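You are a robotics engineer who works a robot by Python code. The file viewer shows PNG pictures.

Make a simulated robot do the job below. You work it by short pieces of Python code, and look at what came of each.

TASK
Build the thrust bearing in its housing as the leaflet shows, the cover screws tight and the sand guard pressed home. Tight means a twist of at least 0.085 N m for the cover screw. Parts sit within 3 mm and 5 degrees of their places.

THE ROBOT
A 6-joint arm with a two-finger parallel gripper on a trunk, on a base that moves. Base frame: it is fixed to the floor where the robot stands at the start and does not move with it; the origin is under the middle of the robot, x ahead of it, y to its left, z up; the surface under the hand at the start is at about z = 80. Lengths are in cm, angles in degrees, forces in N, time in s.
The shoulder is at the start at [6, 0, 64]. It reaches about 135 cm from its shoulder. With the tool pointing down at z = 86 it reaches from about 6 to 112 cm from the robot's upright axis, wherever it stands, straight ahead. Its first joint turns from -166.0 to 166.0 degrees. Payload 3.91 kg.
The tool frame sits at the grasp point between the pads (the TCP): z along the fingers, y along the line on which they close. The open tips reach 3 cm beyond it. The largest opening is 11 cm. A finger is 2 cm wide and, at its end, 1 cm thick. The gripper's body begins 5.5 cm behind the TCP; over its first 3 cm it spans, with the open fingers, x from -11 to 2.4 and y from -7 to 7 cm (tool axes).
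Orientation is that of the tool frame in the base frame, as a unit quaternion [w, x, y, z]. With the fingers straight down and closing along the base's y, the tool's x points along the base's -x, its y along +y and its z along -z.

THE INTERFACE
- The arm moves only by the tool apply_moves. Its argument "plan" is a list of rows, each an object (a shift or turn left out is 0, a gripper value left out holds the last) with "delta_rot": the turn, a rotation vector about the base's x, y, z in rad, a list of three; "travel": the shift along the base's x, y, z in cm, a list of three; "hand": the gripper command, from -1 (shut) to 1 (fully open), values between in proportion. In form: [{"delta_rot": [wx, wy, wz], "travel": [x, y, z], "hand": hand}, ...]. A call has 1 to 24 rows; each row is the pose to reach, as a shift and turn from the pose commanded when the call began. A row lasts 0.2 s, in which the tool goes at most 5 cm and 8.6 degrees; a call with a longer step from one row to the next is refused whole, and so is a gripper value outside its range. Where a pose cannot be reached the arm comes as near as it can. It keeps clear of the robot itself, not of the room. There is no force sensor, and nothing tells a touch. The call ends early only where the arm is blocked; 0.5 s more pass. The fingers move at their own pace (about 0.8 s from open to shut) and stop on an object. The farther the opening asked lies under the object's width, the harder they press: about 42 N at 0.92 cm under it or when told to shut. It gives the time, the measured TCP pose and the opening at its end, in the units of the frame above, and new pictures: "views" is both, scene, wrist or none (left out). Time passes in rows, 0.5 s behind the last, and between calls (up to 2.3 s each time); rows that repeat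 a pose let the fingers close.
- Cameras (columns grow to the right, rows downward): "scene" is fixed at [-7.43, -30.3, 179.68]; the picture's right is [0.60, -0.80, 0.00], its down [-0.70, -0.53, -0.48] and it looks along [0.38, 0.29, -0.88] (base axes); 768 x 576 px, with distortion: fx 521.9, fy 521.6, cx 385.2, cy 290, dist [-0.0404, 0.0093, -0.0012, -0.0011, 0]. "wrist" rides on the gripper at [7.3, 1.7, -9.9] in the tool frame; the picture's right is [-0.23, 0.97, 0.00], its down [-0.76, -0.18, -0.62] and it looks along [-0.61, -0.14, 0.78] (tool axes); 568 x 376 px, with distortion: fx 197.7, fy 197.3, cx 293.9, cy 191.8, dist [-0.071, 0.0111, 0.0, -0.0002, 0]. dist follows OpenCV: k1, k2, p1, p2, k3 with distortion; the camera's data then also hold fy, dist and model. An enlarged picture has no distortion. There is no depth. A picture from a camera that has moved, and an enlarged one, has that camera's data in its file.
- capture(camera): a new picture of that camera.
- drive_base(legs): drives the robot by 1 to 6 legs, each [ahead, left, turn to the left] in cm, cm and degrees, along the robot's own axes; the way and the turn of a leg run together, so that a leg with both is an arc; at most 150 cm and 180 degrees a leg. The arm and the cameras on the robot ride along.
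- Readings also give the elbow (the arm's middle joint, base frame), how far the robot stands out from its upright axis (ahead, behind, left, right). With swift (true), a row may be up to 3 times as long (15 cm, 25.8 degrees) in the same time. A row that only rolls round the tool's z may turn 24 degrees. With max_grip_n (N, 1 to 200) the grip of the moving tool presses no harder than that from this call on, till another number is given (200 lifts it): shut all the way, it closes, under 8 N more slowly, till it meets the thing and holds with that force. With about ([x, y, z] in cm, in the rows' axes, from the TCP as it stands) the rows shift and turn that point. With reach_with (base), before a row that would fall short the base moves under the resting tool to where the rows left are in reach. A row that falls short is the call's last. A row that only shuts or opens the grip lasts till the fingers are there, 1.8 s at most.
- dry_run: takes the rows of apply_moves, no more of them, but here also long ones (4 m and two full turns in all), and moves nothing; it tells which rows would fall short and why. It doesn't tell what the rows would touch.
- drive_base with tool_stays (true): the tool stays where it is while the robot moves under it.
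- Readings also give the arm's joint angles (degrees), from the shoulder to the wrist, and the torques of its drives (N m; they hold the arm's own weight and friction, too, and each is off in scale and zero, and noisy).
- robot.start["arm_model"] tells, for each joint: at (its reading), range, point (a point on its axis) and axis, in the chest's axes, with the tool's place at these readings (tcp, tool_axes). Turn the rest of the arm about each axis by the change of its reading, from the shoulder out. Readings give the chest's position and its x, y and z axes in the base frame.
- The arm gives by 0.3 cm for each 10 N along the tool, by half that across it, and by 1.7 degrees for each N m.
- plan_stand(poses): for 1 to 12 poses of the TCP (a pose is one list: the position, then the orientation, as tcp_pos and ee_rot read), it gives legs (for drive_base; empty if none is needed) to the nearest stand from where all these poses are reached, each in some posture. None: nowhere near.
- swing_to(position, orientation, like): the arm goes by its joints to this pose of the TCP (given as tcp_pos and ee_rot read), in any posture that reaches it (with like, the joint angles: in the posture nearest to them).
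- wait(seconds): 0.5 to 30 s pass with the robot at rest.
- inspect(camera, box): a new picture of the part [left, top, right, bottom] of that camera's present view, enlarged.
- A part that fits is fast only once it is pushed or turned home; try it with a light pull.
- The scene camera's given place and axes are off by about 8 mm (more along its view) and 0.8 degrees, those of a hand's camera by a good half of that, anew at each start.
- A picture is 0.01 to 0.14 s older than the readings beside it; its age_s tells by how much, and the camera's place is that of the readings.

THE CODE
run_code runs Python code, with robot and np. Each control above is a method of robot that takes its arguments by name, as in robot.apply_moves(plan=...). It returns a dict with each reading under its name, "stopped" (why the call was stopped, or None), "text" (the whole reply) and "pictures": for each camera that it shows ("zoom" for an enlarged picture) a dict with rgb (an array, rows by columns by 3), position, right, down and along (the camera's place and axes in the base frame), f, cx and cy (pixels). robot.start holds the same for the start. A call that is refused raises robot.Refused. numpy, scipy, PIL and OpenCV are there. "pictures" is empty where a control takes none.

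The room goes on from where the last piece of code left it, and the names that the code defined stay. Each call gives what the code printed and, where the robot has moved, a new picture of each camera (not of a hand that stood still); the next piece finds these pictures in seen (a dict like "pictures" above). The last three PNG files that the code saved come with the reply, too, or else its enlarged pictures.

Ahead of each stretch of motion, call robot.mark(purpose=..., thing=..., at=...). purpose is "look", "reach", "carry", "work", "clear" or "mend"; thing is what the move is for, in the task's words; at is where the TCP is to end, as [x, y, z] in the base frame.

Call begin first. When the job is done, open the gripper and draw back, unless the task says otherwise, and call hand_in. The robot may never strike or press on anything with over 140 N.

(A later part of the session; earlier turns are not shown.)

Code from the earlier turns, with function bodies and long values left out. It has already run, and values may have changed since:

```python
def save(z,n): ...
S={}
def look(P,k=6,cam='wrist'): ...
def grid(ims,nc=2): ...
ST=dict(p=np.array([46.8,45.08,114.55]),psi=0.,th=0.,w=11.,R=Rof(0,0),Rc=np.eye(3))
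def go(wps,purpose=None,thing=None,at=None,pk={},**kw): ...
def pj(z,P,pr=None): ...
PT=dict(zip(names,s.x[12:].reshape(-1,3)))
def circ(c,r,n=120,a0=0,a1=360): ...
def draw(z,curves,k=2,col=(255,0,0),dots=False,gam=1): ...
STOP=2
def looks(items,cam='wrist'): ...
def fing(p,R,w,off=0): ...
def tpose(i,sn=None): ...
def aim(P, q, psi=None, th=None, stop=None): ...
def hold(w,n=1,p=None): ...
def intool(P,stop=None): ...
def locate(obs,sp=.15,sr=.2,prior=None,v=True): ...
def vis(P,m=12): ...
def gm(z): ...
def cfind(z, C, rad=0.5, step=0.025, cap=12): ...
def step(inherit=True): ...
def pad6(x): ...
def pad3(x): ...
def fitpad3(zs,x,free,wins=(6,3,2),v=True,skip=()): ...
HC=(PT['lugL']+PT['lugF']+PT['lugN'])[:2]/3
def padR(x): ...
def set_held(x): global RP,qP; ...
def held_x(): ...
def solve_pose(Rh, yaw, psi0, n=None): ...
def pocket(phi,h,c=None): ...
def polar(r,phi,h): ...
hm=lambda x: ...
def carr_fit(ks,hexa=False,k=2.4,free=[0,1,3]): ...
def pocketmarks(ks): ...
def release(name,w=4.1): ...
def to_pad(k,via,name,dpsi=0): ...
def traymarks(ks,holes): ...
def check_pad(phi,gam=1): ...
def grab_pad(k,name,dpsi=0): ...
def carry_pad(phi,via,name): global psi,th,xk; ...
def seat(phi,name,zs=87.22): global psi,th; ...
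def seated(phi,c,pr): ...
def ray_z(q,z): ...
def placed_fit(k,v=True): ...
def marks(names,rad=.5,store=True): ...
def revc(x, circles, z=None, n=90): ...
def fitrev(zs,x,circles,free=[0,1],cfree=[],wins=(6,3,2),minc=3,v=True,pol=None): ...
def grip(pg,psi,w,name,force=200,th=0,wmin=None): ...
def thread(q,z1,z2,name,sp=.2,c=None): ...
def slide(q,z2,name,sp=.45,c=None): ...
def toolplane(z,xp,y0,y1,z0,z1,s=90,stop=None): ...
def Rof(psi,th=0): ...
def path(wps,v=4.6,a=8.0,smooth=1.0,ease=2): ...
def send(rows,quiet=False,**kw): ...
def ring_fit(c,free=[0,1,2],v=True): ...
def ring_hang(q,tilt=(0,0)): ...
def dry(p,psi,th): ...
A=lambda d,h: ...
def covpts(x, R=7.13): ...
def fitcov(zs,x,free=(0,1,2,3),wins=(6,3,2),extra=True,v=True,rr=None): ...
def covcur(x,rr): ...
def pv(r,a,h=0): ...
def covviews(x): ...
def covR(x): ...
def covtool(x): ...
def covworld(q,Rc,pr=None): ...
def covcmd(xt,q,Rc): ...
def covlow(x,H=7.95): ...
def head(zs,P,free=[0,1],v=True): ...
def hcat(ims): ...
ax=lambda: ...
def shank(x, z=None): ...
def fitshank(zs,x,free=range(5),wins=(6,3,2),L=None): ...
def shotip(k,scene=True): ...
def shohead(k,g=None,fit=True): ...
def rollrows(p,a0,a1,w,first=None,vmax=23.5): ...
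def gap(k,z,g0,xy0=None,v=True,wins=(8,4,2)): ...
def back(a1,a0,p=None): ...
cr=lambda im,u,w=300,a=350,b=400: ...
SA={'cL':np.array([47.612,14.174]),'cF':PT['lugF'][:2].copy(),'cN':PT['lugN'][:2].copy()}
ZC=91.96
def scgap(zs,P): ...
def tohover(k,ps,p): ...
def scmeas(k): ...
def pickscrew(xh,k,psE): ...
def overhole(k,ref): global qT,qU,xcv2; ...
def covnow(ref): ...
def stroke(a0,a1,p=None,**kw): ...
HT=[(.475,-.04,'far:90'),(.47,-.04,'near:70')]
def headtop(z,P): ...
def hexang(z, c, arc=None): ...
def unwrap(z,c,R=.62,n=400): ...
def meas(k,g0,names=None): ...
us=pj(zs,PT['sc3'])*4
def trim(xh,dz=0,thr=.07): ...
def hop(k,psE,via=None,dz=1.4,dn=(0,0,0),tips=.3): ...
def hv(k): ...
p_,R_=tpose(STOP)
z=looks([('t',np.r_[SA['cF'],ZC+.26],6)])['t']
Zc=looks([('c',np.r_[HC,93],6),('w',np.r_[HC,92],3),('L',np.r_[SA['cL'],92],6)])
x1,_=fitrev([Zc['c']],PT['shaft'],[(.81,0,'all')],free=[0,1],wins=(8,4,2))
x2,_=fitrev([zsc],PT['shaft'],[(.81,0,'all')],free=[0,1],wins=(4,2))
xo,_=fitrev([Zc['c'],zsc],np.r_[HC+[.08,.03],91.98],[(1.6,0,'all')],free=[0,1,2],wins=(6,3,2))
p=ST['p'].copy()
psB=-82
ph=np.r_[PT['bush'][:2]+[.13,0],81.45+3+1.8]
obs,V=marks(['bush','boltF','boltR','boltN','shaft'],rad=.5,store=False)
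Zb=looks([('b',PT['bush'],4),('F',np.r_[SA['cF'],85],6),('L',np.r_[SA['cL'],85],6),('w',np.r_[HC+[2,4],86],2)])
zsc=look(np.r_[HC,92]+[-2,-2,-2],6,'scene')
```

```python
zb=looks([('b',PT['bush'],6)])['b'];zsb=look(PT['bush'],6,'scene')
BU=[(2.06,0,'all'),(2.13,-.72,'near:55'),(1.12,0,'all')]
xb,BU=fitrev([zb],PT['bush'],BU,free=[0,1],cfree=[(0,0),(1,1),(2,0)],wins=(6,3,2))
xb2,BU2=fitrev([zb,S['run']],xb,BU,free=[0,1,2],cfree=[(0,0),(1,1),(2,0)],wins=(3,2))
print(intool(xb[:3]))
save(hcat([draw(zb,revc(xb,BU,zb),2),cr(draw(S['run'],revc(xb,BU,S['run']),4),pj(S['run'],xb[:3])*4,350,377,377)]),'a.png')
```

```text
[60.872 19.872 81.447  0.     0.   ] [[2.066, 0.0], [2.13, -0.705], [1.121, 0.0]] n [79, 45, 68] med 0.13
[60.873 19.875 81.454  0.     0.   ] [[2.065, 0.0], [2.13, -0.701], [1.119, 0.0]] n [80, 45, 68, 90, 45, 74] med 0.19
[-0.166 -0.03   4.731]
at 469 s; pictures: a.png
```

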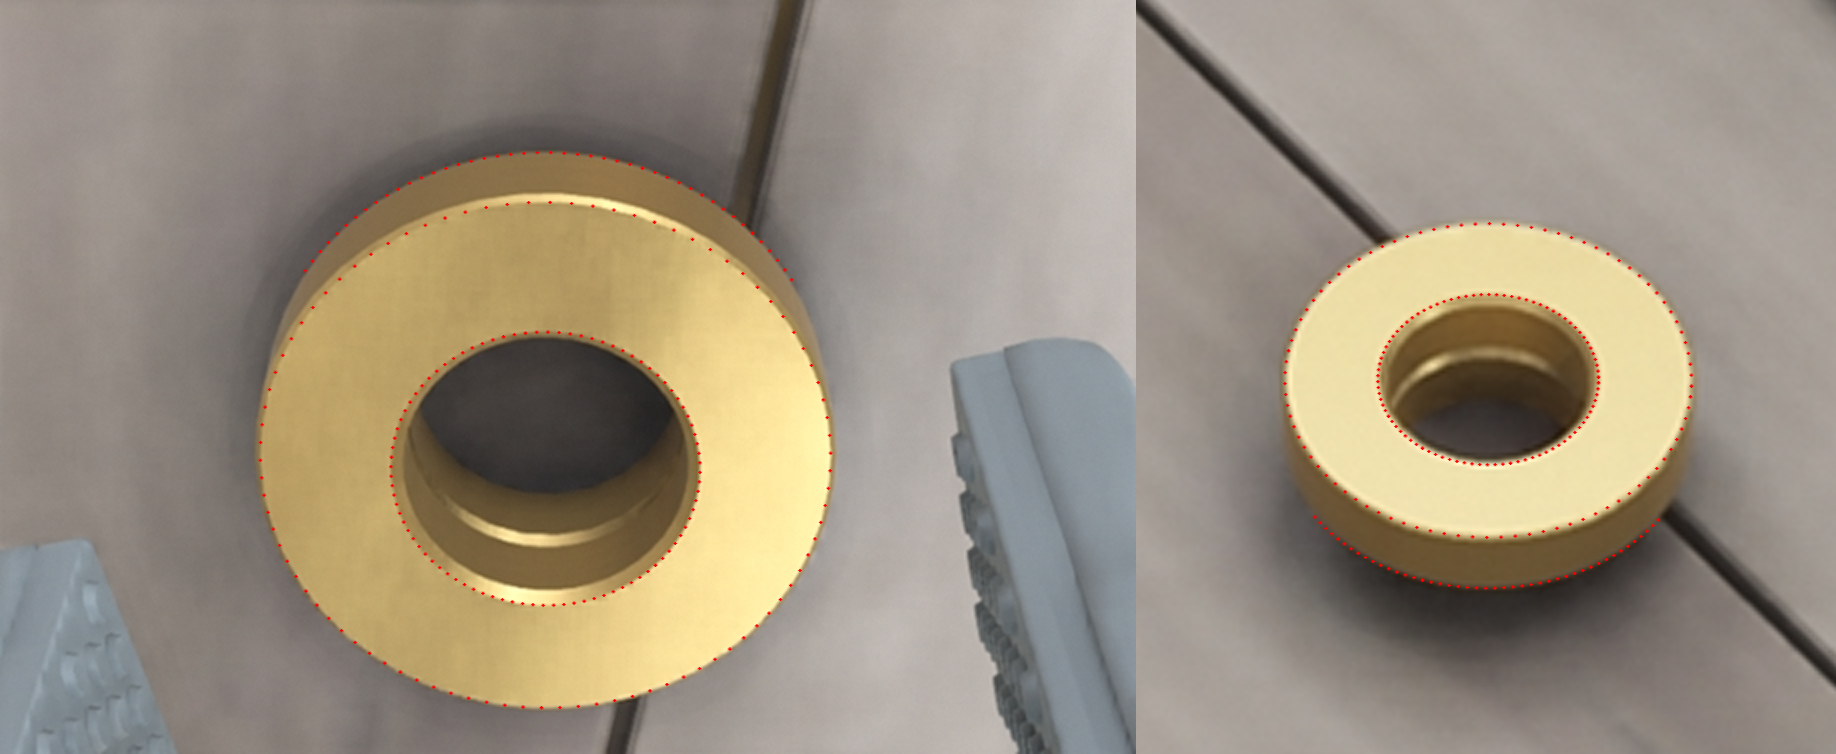

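```python
pg=aim(xb[:3],[0,0,2.4])-[0,0,.02]
robot.mark(purpose='reach',thing='brass bush',at=[round(float(a),1) for a in pg])
rows=path([(pg+[0,0,.9],psB,0,5.3,.3),(pg,psB,0,5.1,.18)],smooth=.3,ease=1)
r=send(rows+[(pg,psB,0,5.1),(pg,psB,0,0)]);step()
zb=looks([('b',PT['bush'],6)])['b']
x,_=fitrev([zb],xb,BU,free=[0,1],wins=(8,4,2));qB=intool(x[:3]);print(qB)
x,_=fitrev([zb],x,BU,free=[0,1,2],wins=(3,2));print(intool(x[:3]))
assert 4<r['width']<4.4
ph=np.r_[HC+[.12,-.05],94.85+1.0+1.6+qB[2]]
go([(pg+[0,0,6],psB,0,0,.7),(pg+[-1.5,-1.5,14.5],psB,0,0,.9),(ph+[1.5,1.7,.9],psB,0,0,.9),(ph,psB,0,0,.45)],'carry','brass bush',at=[49.5,7.3,95.2],pk=dict(smooth=.8,ease=1.5));step(False)
p_,R_=tpose(STOP);Z=looks([('b',p_+R_@qB,6),('w',p_+R_@qB-[0,0,3],3)]);zs=look(np.r_[HC,95],6,'scene')
save(hcat([draw(z,revc(np.r_[p_+R_@qB,0,0],BU,z)+[circ(PT['shaft'],.81,60)],1) for z in Z.values()]),'a.png');save(draw(zs,revc(np.r_[p_+R_@qB,0,0],BU,zs),2),'b.png')
```

```text
cmd [60.995 19.705 83.899] -82 0 | tcp [60.78, 19.71, 83.77] w 4.08 j [-19.9, 1.6, 0.0, 113.3, -0.1, 65.0, 102.1] tq [-1.26, -25.8, 0.06, -20.07, -0.27, 0.01, -0.07] t 471.5
stop 136 read-cmd [-0.276  0.111 -0.123] [-0.043 -0.017 -0.249]
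[60.845 19.907 81.447  0.     0.   ] [[2.065834935174417, 0.0], [2.13, -0.7046837037858643], [1.121175698058124, 0.0]] n [67, 34, 82] med 0.7
[ 0.039 -0.022  2.38 ]
[60.849 19.857 81.358  0.     0.   ] [[2.065834935174417, 0.0], [2.13, -0.7046837037858643], [1.121175698058124, 0.0]] n [79, 45, 75] med 0.17
[-0.012 -0.024  2.469]
cmd [49.595  7.222 99.83 ] -82.0 0.0 | tcp [49.56, 7.21, 99.73] w 4.08 j [-9.5, -15.1, 0.0, 112.4, 0.0, 82.6, 91.6] tq [-0.33, -10.69, 0.26, -20.87, -0.25, 0.03, -0.08] t 474.0
stop 137 read-cmd [-0.041  0.026 -0.071] [ 0.154 -0.057 -0.112]
at 474 s; pictures: scene, wrist, a.png, b.png
```

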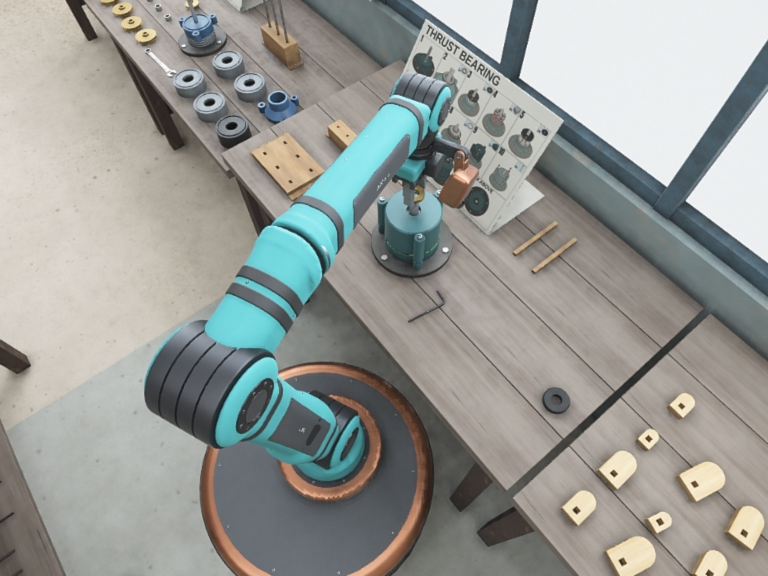

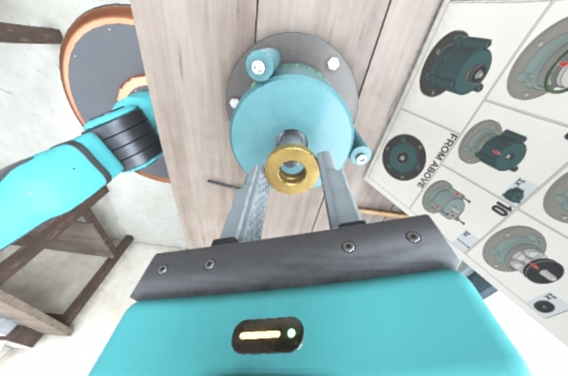

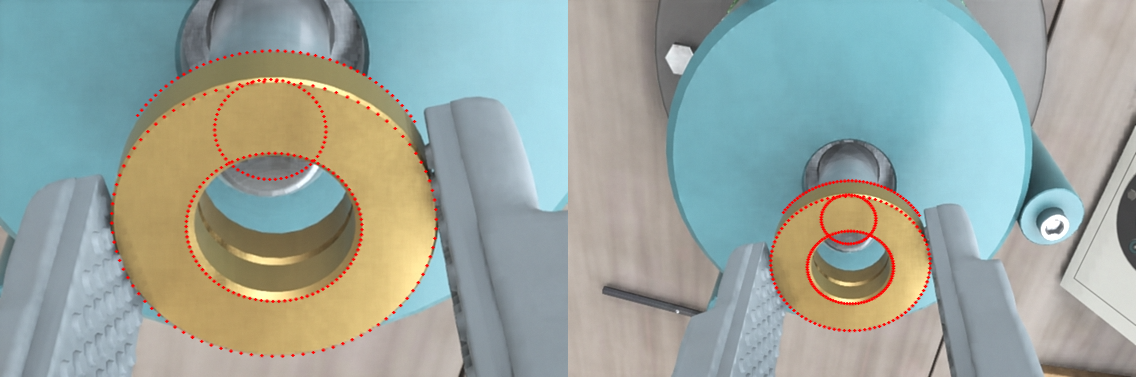

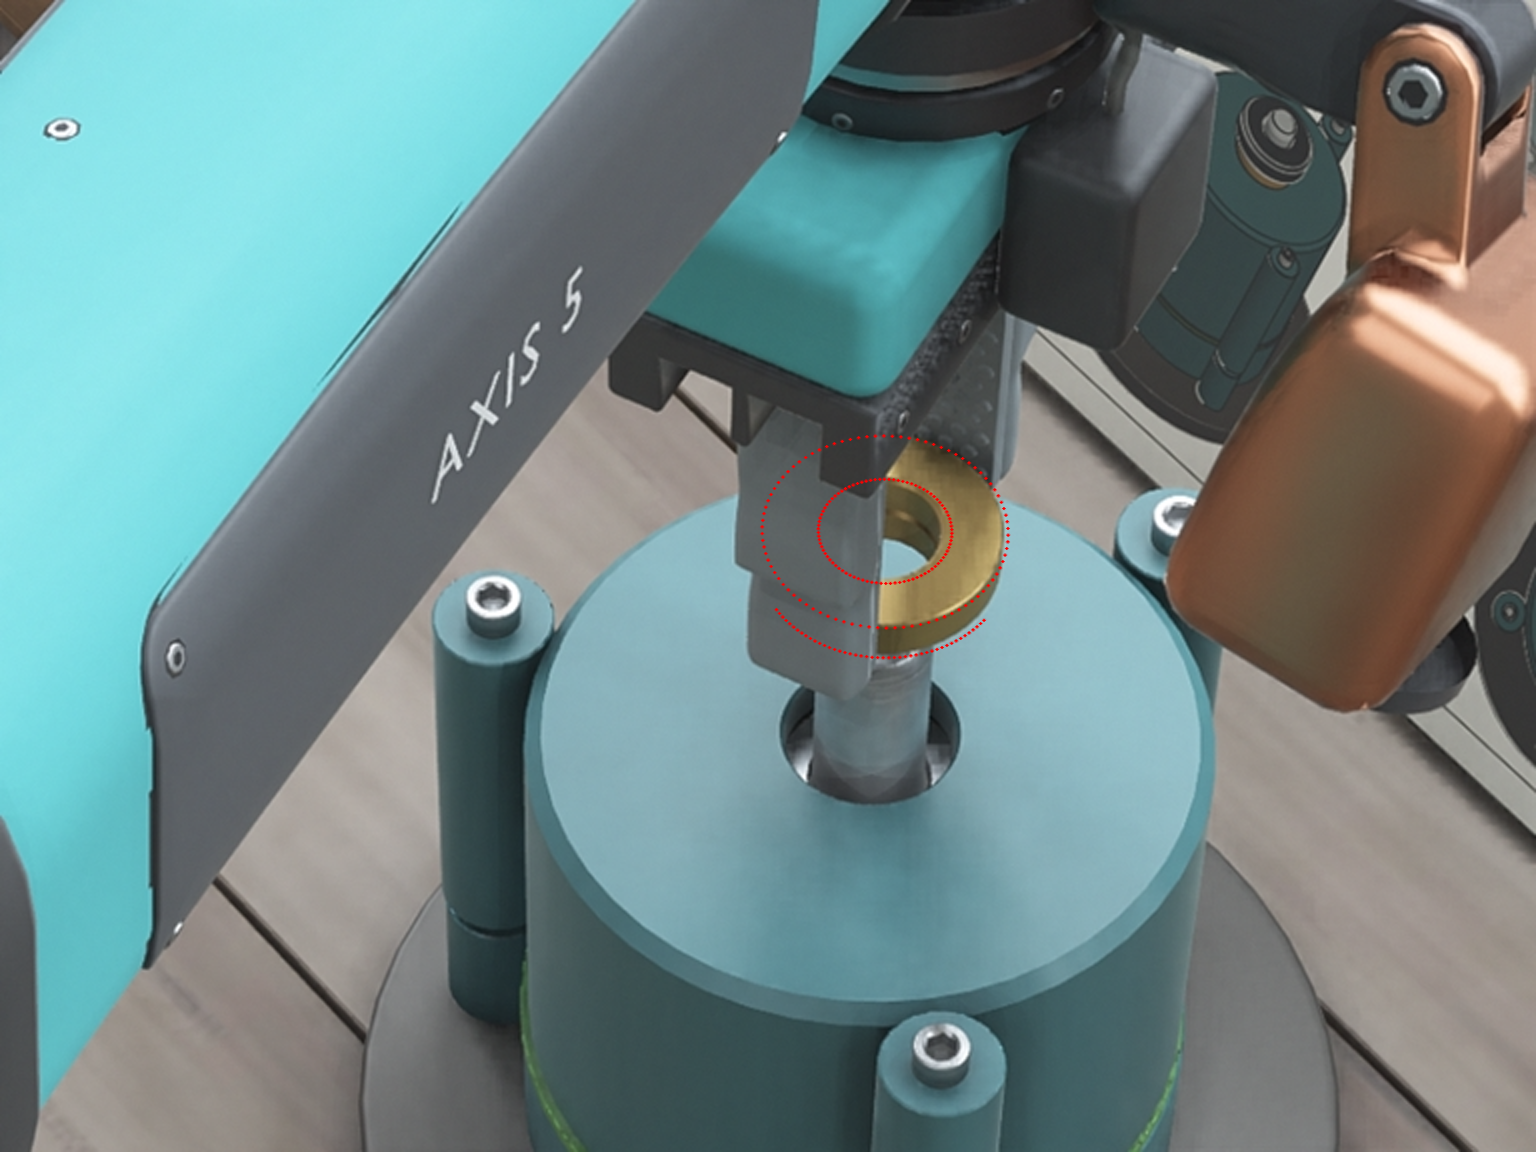

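```python
PT['hL']=np.r_[47.62,14.17,92.62];PT['hF']=np.r_[56.36,5.43,92.62];PT['hN']=np.r_[44.44,2.21,92.62]
def loc2(prior=None):
    obs,V=marks(['boltF','boltN','boltR'],rad=.4,store=False)
    for k in('hL','hF','hN'):
        if vis(PT[k],6):
            z=looks([(k,PT[k],6)])[k]
            try:
                d,sc=cfind(z,revc(np.r_[PT[k],0,0],HT+[(.30,0,'all')],z),.3,cap=25)
                if sc<13: print(k,'weak',sc);continue
                x,_=fitrev([z],PT[k]+d,HT,free=[0,1],wins=(3,2),v=False);obs.append((PT[k],z,pj(z,x[:3]),1.5));print(k,x[:2]-PT[k][:2],round(sc,1))
            except Exception as e: print(k,e)
    locate(obs,prior=prior)
def held(q,C,free=(0,1,2,3,4)):
    p_,R_=tpose(STOP);P=p_+R_@q;z=looks([('b',P,6)])['b'];zs=look(P-[0,0,1],6,'scene')
    x,_=fitrev([z],P,C,free=list(free),wins=(6,3,2));xs,_=fitrev([zs],x,C,free=[0,1],wins=(4,2),v=False)
    print('in tool',intool(x[:3]),'off shaft',x[:2]-PT['shaft'][:2],'scene',xs[:2]-[49.528,7.3],'z',round(x[2],2))
    save(hcat([draw(z,revc(x,C,z)+[circ(PT['shaft'],.81,60)],2,gam=.8),cr(draw(zs,revc(x,C,zs),4,gam=.8),pj(zs,x[:3])*4,400,300,454)]),'a.png');return x
loc2();x=held(qB,BU);qB=intool(x[:3])
```

```text
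marks [('boltF', [-0.07, -0.17])]
hL [-0.069 -0.182] 19.9
hF [ 0.009 -0.233] 16.9
hN weak 1.638006744309497
located [ 0.031  0.166 -0.121  0.025 -0.068 -0.065] res px [0.1 0.1 0.5]
[49.607  7.367 97.237 -0.233  0.159] [[2.065834935174417, 0.0], [2.13, -0.7046837037858643], [1.121175698058124, 0.0]] n [70, 45, 71] med 0.17
in tool [-0.019 -0.025  2.471] off shaft [0.121 0.092] scene [0.085 0.211] z 97.24
at 474 s; pictures: a.png
```

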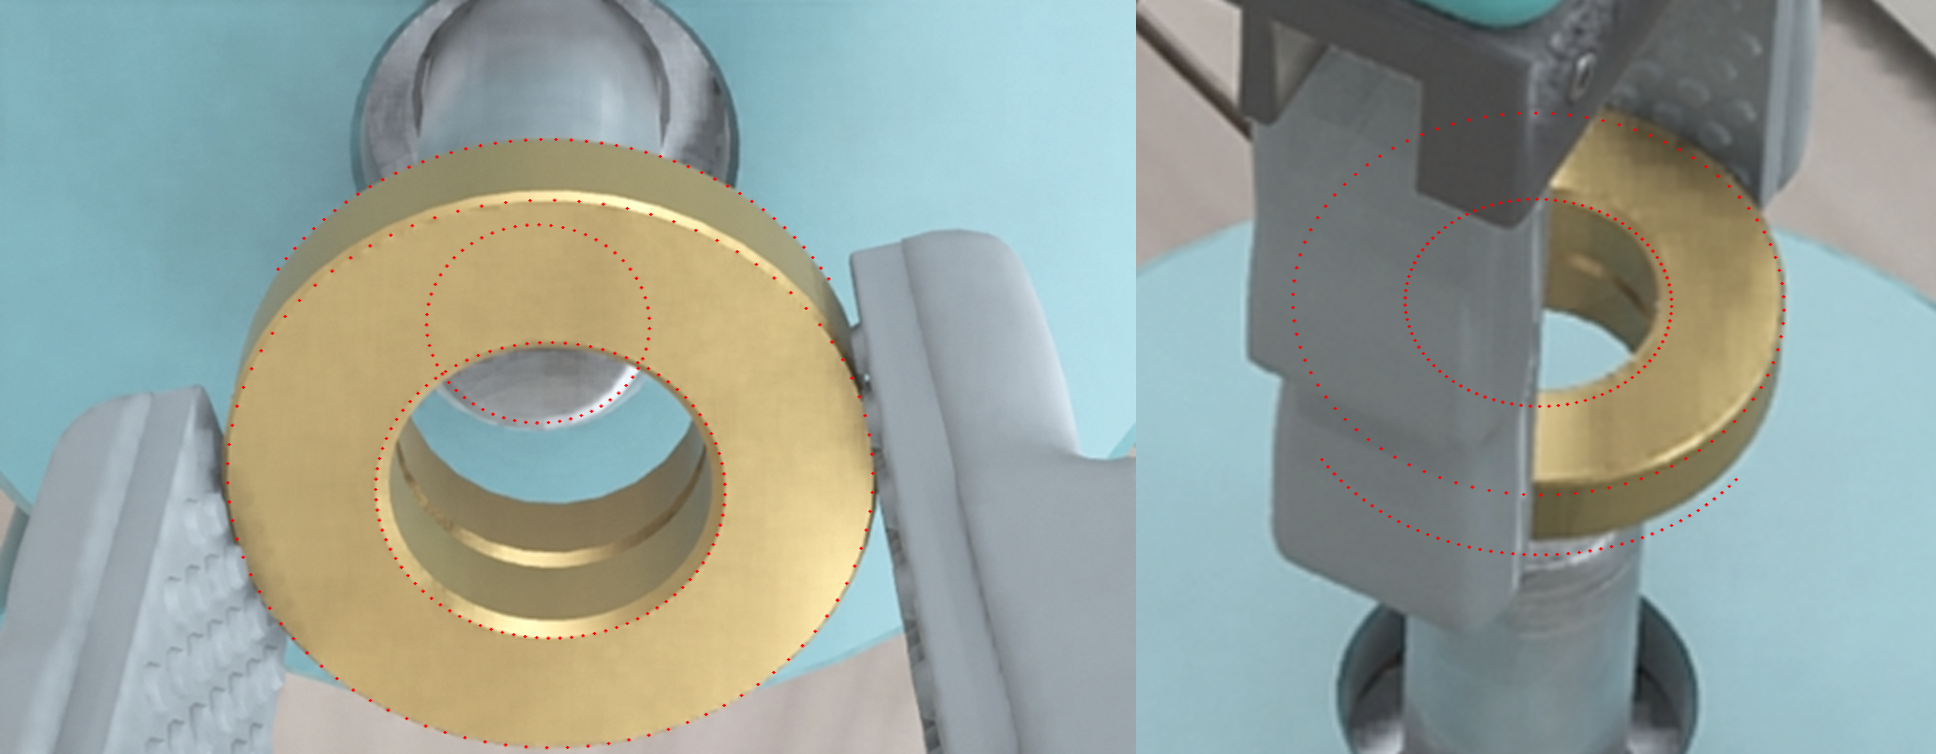

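```python
p0=ST['p']+[-.08,-.13,0]
go([(p0-[0,0,.6],psB,0,0,.15),(p0-[0,0,1.7],psB,0,0,.12),(p0-[0,0,3.2],psB,0,0,.22)],'carry','brass bush',at=[49.5,7.3,95.2],pk=dict(smooth=.3,ease=1));pr=step()
loc2(pr);x=held(qB,BU)
obs,V=marks(['shaft'],rad=.3,store=False)
```

```text
cmd [49.515  7.092 96.63 ] -82.0 0.0 | tcp [49.45, 7.07, 96.7] w 4.08 j [-9.3, -15.0, 0.0, 115.6, -0.1, 79.4, 91.5] tq [-1.07, -10.66, 0.13, -20.72, -0.28, -0.06, -0.05] t 475.6
stop 138 read-cmd [-0.141  0.118 -0.033] [ 0.107  0.061 -0.109]
marks [('boltF', [0.03, 0.08])]
hL [0.098 0.051] 18.1
hF [0.025 0.155] 16.4
hN weak 1.5739527036416128
located [-0.048  0.123  0.016  0.009 -0.032 -0.128] res px [0.  0.3 0.6]
[49.445  7.195 94.172 -0.204  0.1  ] [[2.065834935174417, 0.0], [2.13, -0.7046837037858643], [1.121175698058124, 0.0]] n [78, 44, 75] med 0.21
in tool [-0.017 -0.026  2.475] off shaft [-0.041 -0.079] scene [-0.004 -0.019] z 94.17
marks [('shaft', [-0.02, -0.02])]
at 476 s; pictures: scene, wrist, a.png
```

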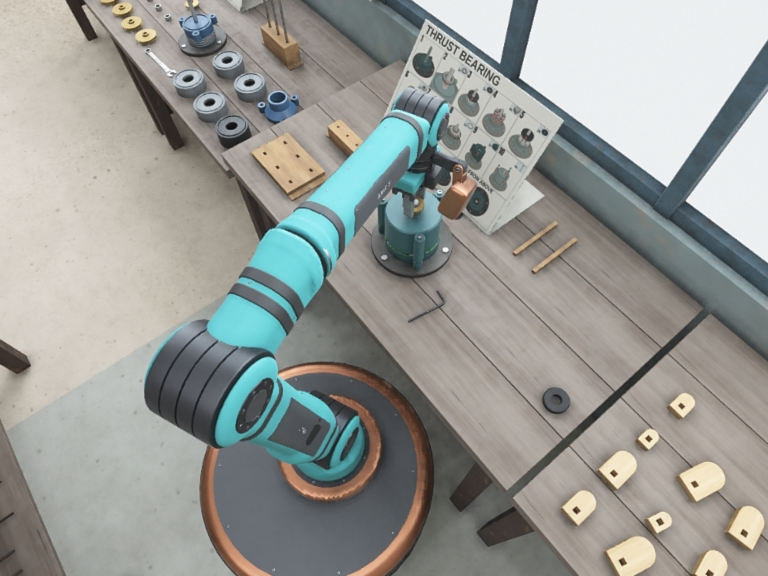

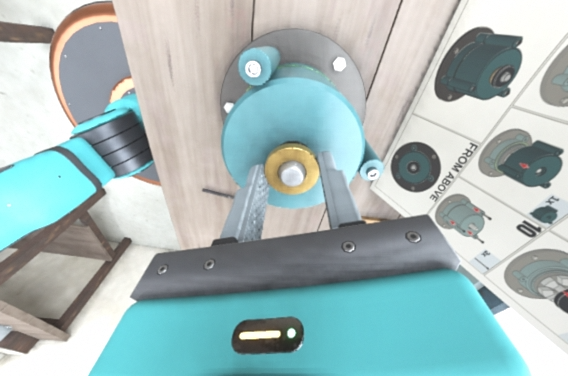

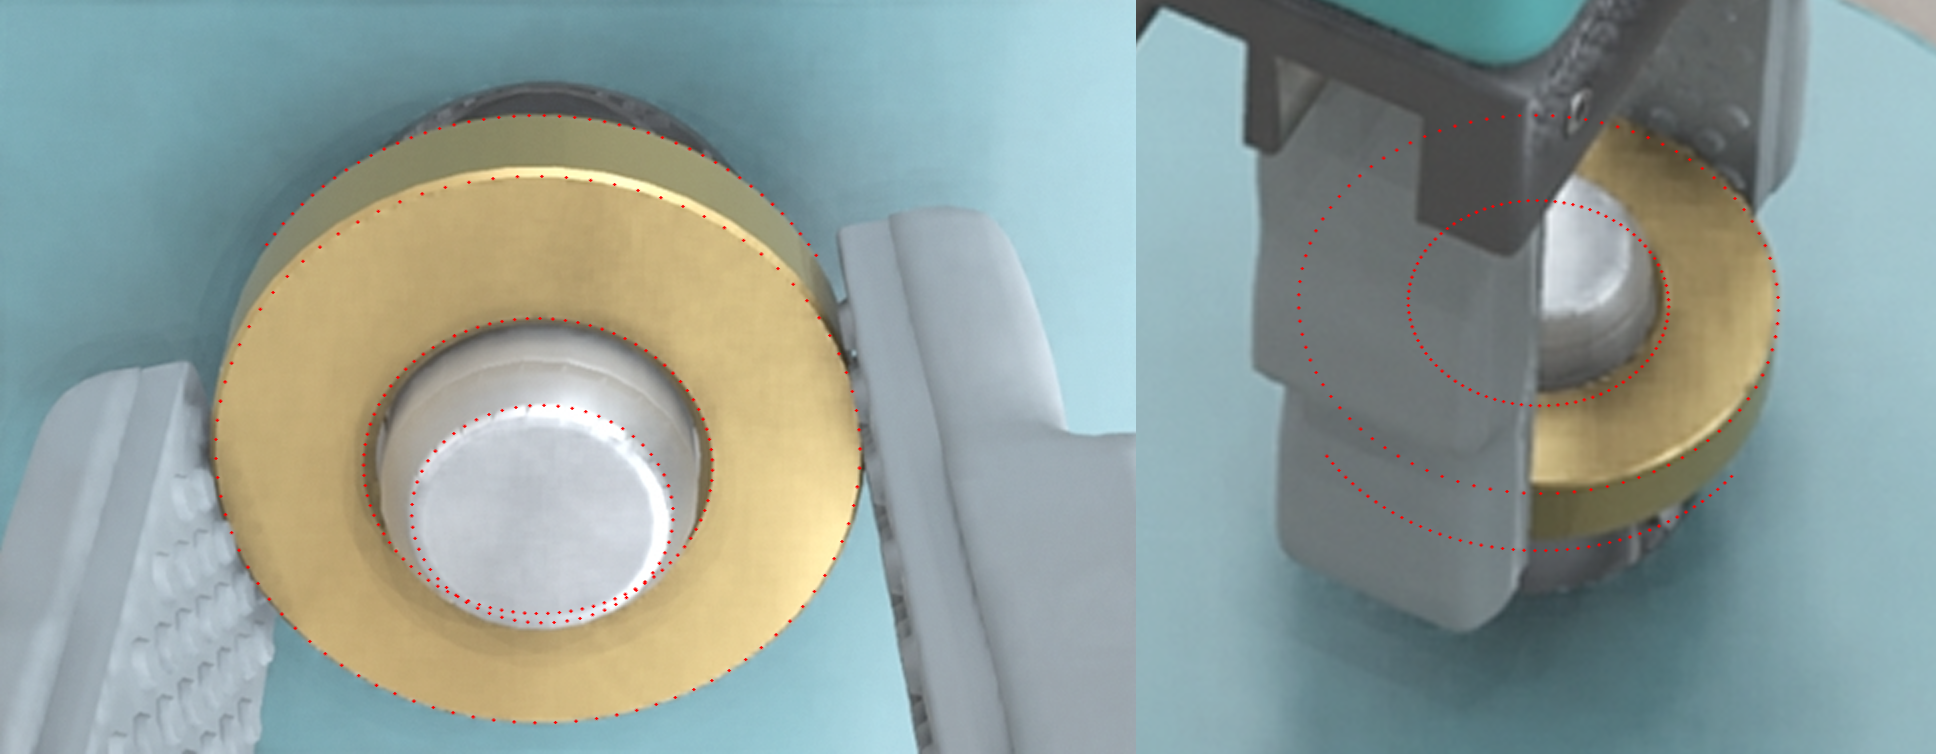

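```python
p0=ST['p']+[.07,.07,0];tqa=np.array(ST['r']['joint torques'])
go([(p0-[0,0,.4],psB,0,0,.12),(p0-[0,0,1.68],psB,0,0,.1)],'carry','brass bush',pk=dict(smooth=.3,ease=1));pr=step()
print(np.array(ST['r']['joint torques'])-tqa)
loc2(pr);x=held(qB,BU)
```

```text
cmd [49.585  7.162 94.95 ] -82.0 0.0 | tcp [49.41, 6.99, 95.16] w 4.08 j [-9.3, -14.8, 0.0, 116.9, -0.1, 77.9, 91.5] tq [-1.69, -8.2, 0.48, -17.55, 0.05, 0.17, -0.09] t 476.8
stop 139 read-cmd [-0.213  0.037  0.288] [ 0.089 -0.025 -0.244]
[-0.62  2.46  0.35  3.17  0.33  0.23 -0.04]
marks [('boltF', [-0.05, 0.08])]
hL [0.054 0.067] 16.7
hF [-0.087  0.247] 18.1
hN weak 1.8168056194050175
located [-0.065  0.072  0.243  0.02  -0.019 -0.215] res px [0.1 0.3 0.7]
[49.498  7.212 92.718 -0.276 -0.01 ] [[2.065834935174417, 0.0], [2.13, -0.7046837037858643], [1.121175698058124, 0.0]] n [56, 45, 59] med 0.2
in tool [-0.019 -0.026  2.475] off shaft [ 0.012 -0.062] scene [0.059 0.   ] z 92.72
at 477 s; pictures: scene, wrist, a.png
```

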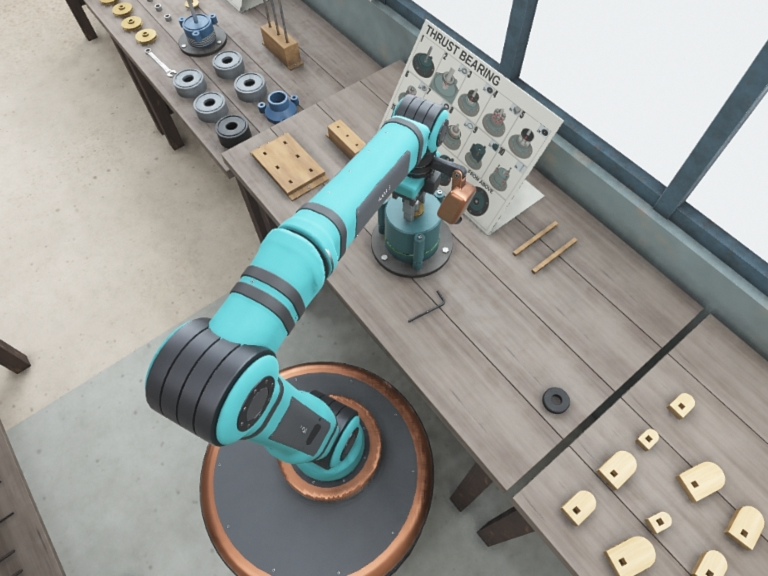

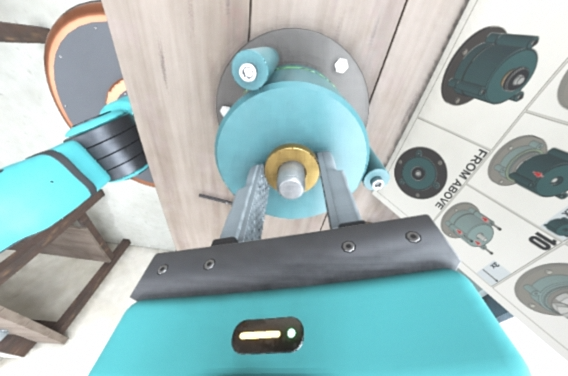

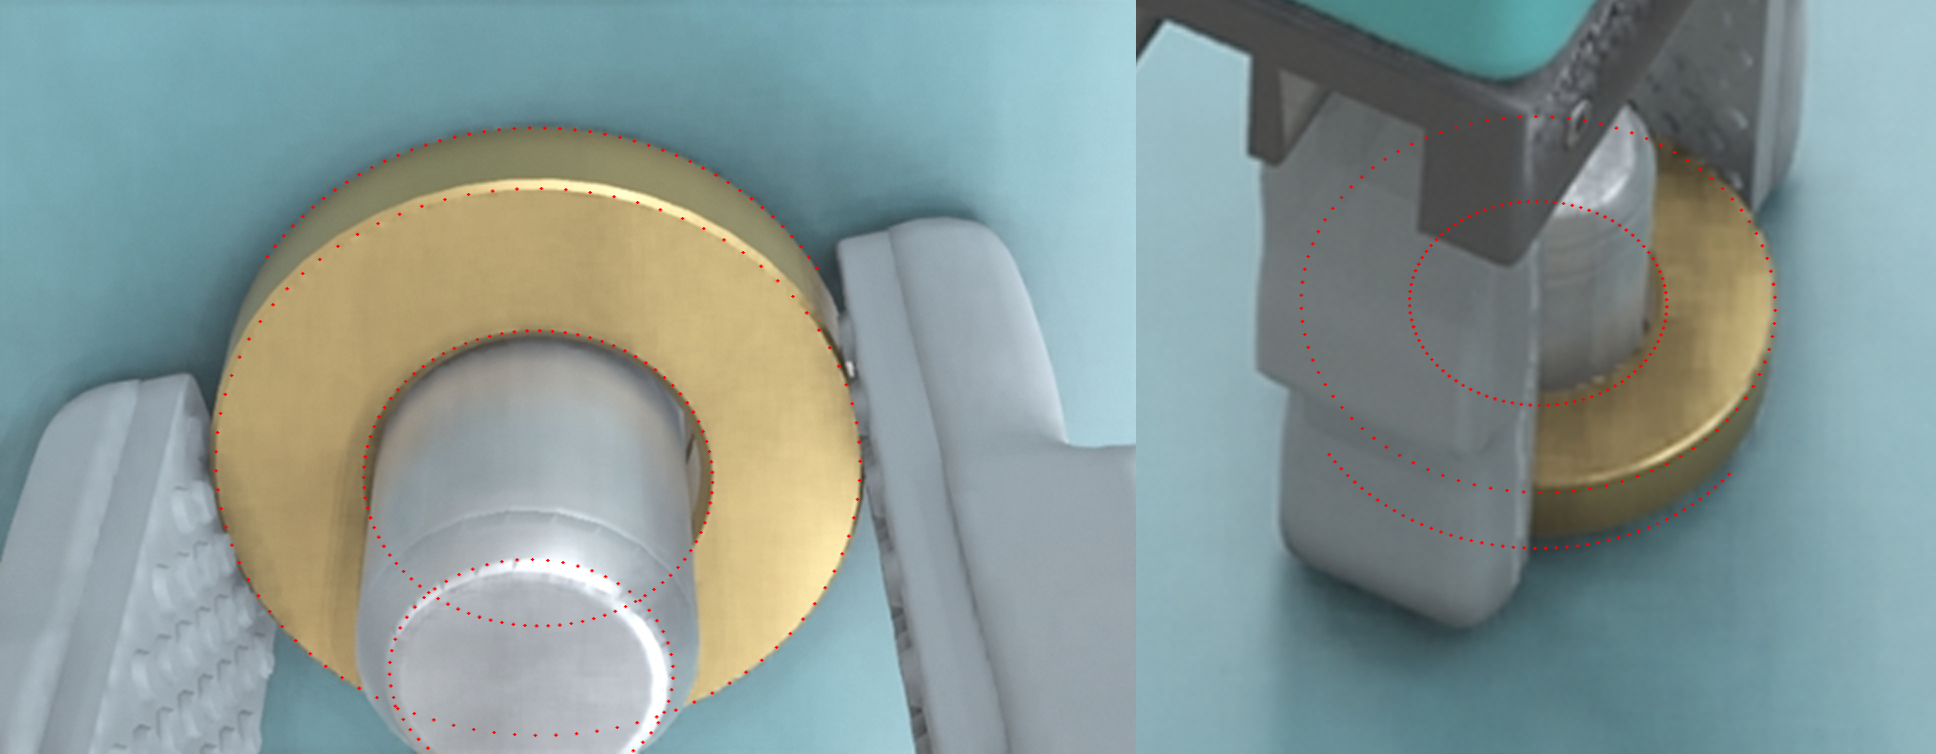

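```python
p=ST['p'].copy()+[0,0,.2]
robot.mark(purpose='clear',thing='brass bush',at=[49.5,7.3,99.5])
send([(p,psB,0,0),(p,psB,0,5.4)],quiet=True)
ph=np.r_[PT['guard'][:2]+[.15,0],80.93+3+1.6]
go([(p+[0,0,4.2],psB,0,5.6,.55),(p+[-3,-10,4.6],psB,0,6.2),(ph+[1,3,4.5],psB,0,6.6),(ph,psB,0,6.6,.55)],'reach','sand guard',at=[35.9,-37.0,83.0],pk=dict(smooth=.9,ease=1.5));step(False)
zg=looks([('g',PT['guard'],5)])['g'];zsg=look(PT['guard'],6,'scene')
zsc=look(np.r_[HC,92]+[-2,-2,-2],6,'scene')
save(hcat([draw(zg,[circ(PT['guard'],2.57),circ(PT['guard'],1.1)]+fing(*tpose(STOP),6.6),2,gam=.6),cr(draw(S['wash'],[circ(PT['guard'],2.57)],3,gam=.6),pj(S['wash'],PT['guard'])*3,350,377,377)]),'a.png');save(draw(zsc,[circ(np.r_[HC+[.05,.03],92.75],2.065)],2),'b.png')
```

```text
cmd [ 35.999 -37.029  85.53 ] -82.0 0.0 | tcp [35.89, -37.26, 85.5] w 6.54 j [51.5, -8.8, 0.0, 122.2, 0.1, 66.6, 30.5] tq [-0.97, -15.89, 0.24, -19.46, -0.16, 0.0, 0.05] t 482.0
stop 140 read-cmd [-0.122 -0.13  -0.06 ] [ 0.228 -0.012 -0.109]
at 482 s; pictures: scene, wrist, a.png, b.png
```

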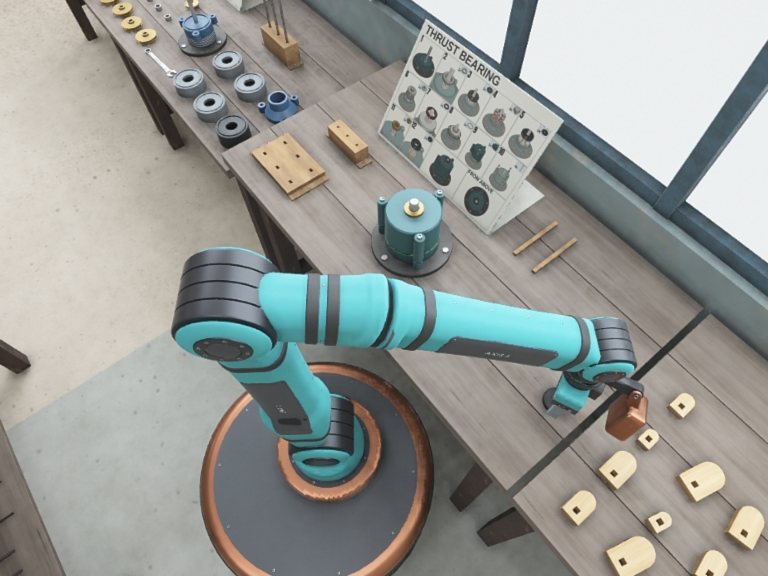

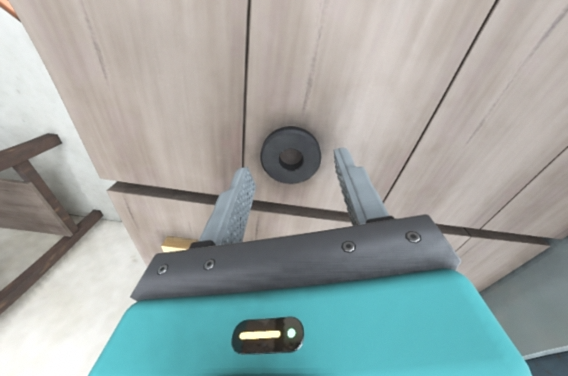

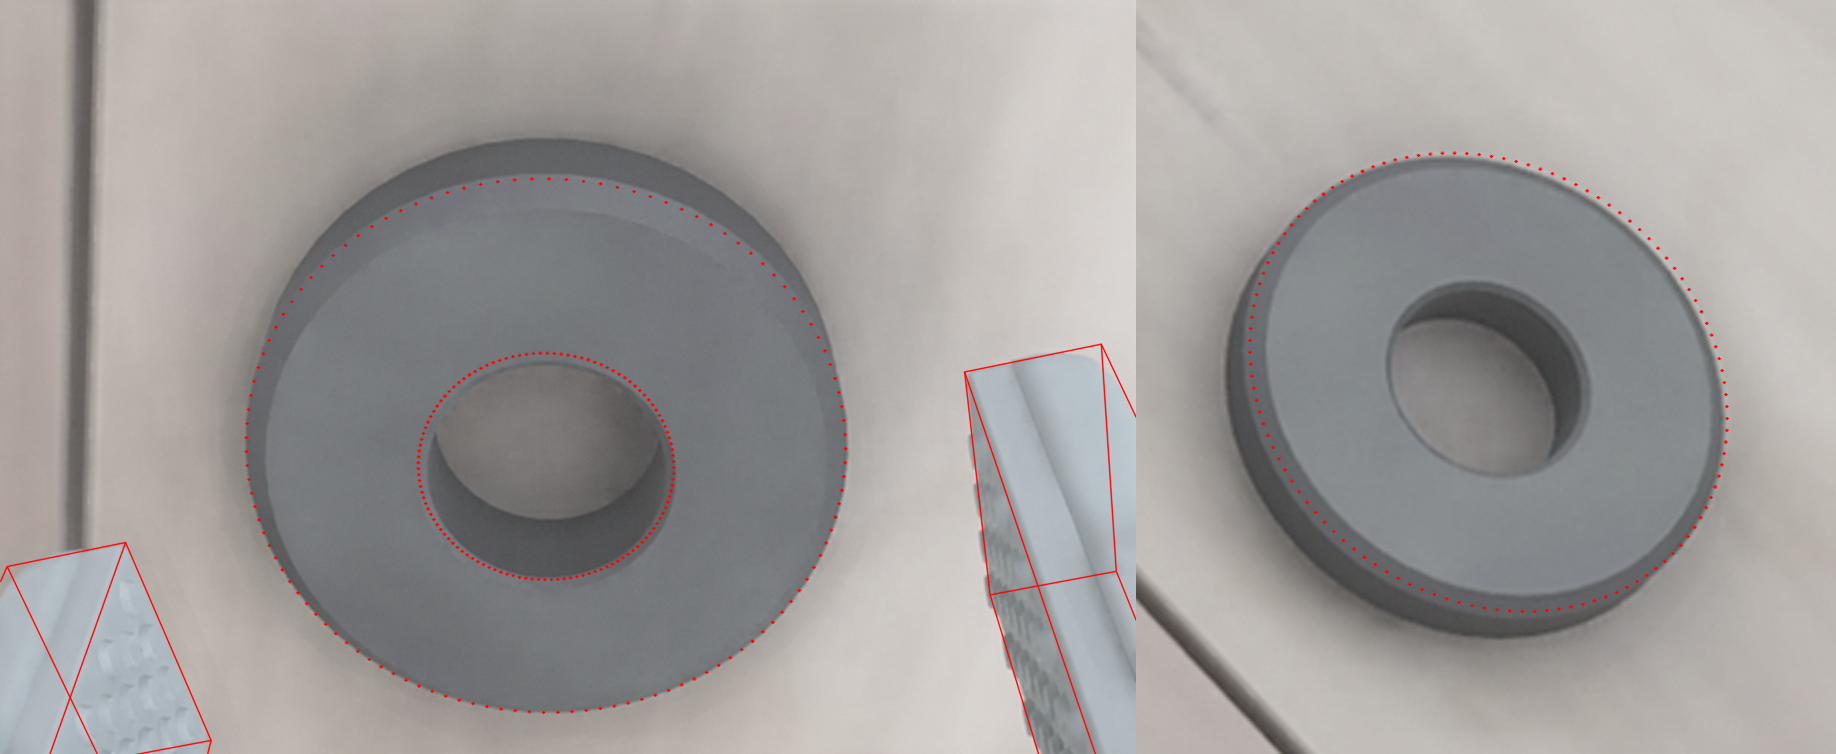

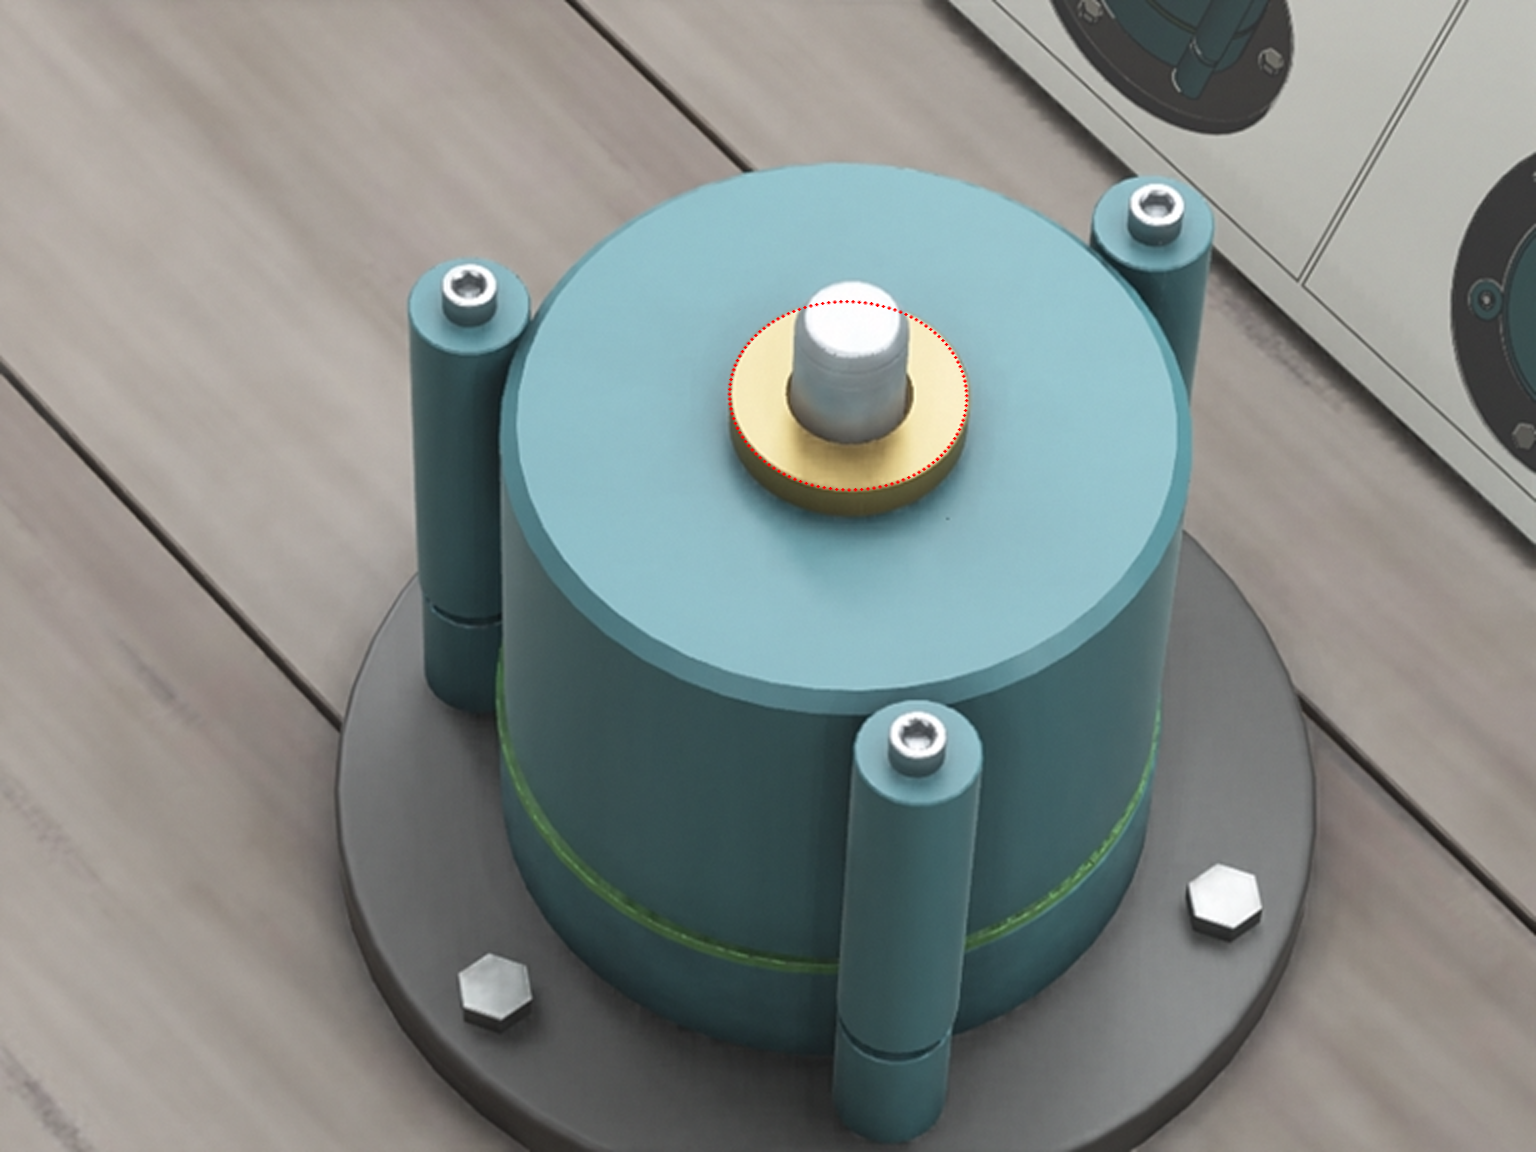

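```python
GD=[(2.38,0,'near:110'),(2.6,-.22,'all'),(2.6,-.95,'near:55'),(1.1,0,'all')]
xg_,GD2=fitrev([S['wash']],PT['guard'],GD,free=[0,1],cfree=[(0,0),(1,0),(2,1),(3,0)],wins=(4,3,2),minc=2)
xw_,GD3=fitrev([zg],xg_,GD2,free=[0,1,2],wins=(8,4,2),minc=1.5)
xw2,GD4=fitrev([zg],xw_,GD2,free=[0,1],cfree=[(0,0),(1,0),(1,1),(2,1),(3,0)],wins=(3,2),minc=1.5)
print(intool(xw_[:3]))
zl=robot.inspect(camera='scene',box=[385,120,465,195])['pictures']['zoom']
save(hcat([draw(zg,revc(xw2,GD4,zg),2,gam=.6),(255*(zl['rgb']/255.)**.7).astype('u1').repeat(2,0).repeat(2,1)[200:954,300:1100]]),'a.png')
```

```text
[ 35.858 -37.03   80.92    0.      0.   ] [[2.397, 0.0], [2.595, -0.22], [2.6, -0.993], [1.106, 0.0]] n [45, 86, 45, 86] med 0.11
[ 35.854 -37.041  81.074   0.      0.   ] [[2.396589371235955, 0.0], [2.594812581022211, -0.22], [2.6, -0.9930039564582932], [1.1056759238098492, 0.0]] n [38, 87, 45, 67] med 0.21
[ 35.854 -37.035  81.074   0.      0.   ] [[2.393, 0.0], [2.594, -0.2], [2.6, -0.97], [1.107, 0.0]] n [38, 88, 45, 69] med 0.16
[ 0.008 -0.145  4.456]
at 482 s; pictures: a.png
```

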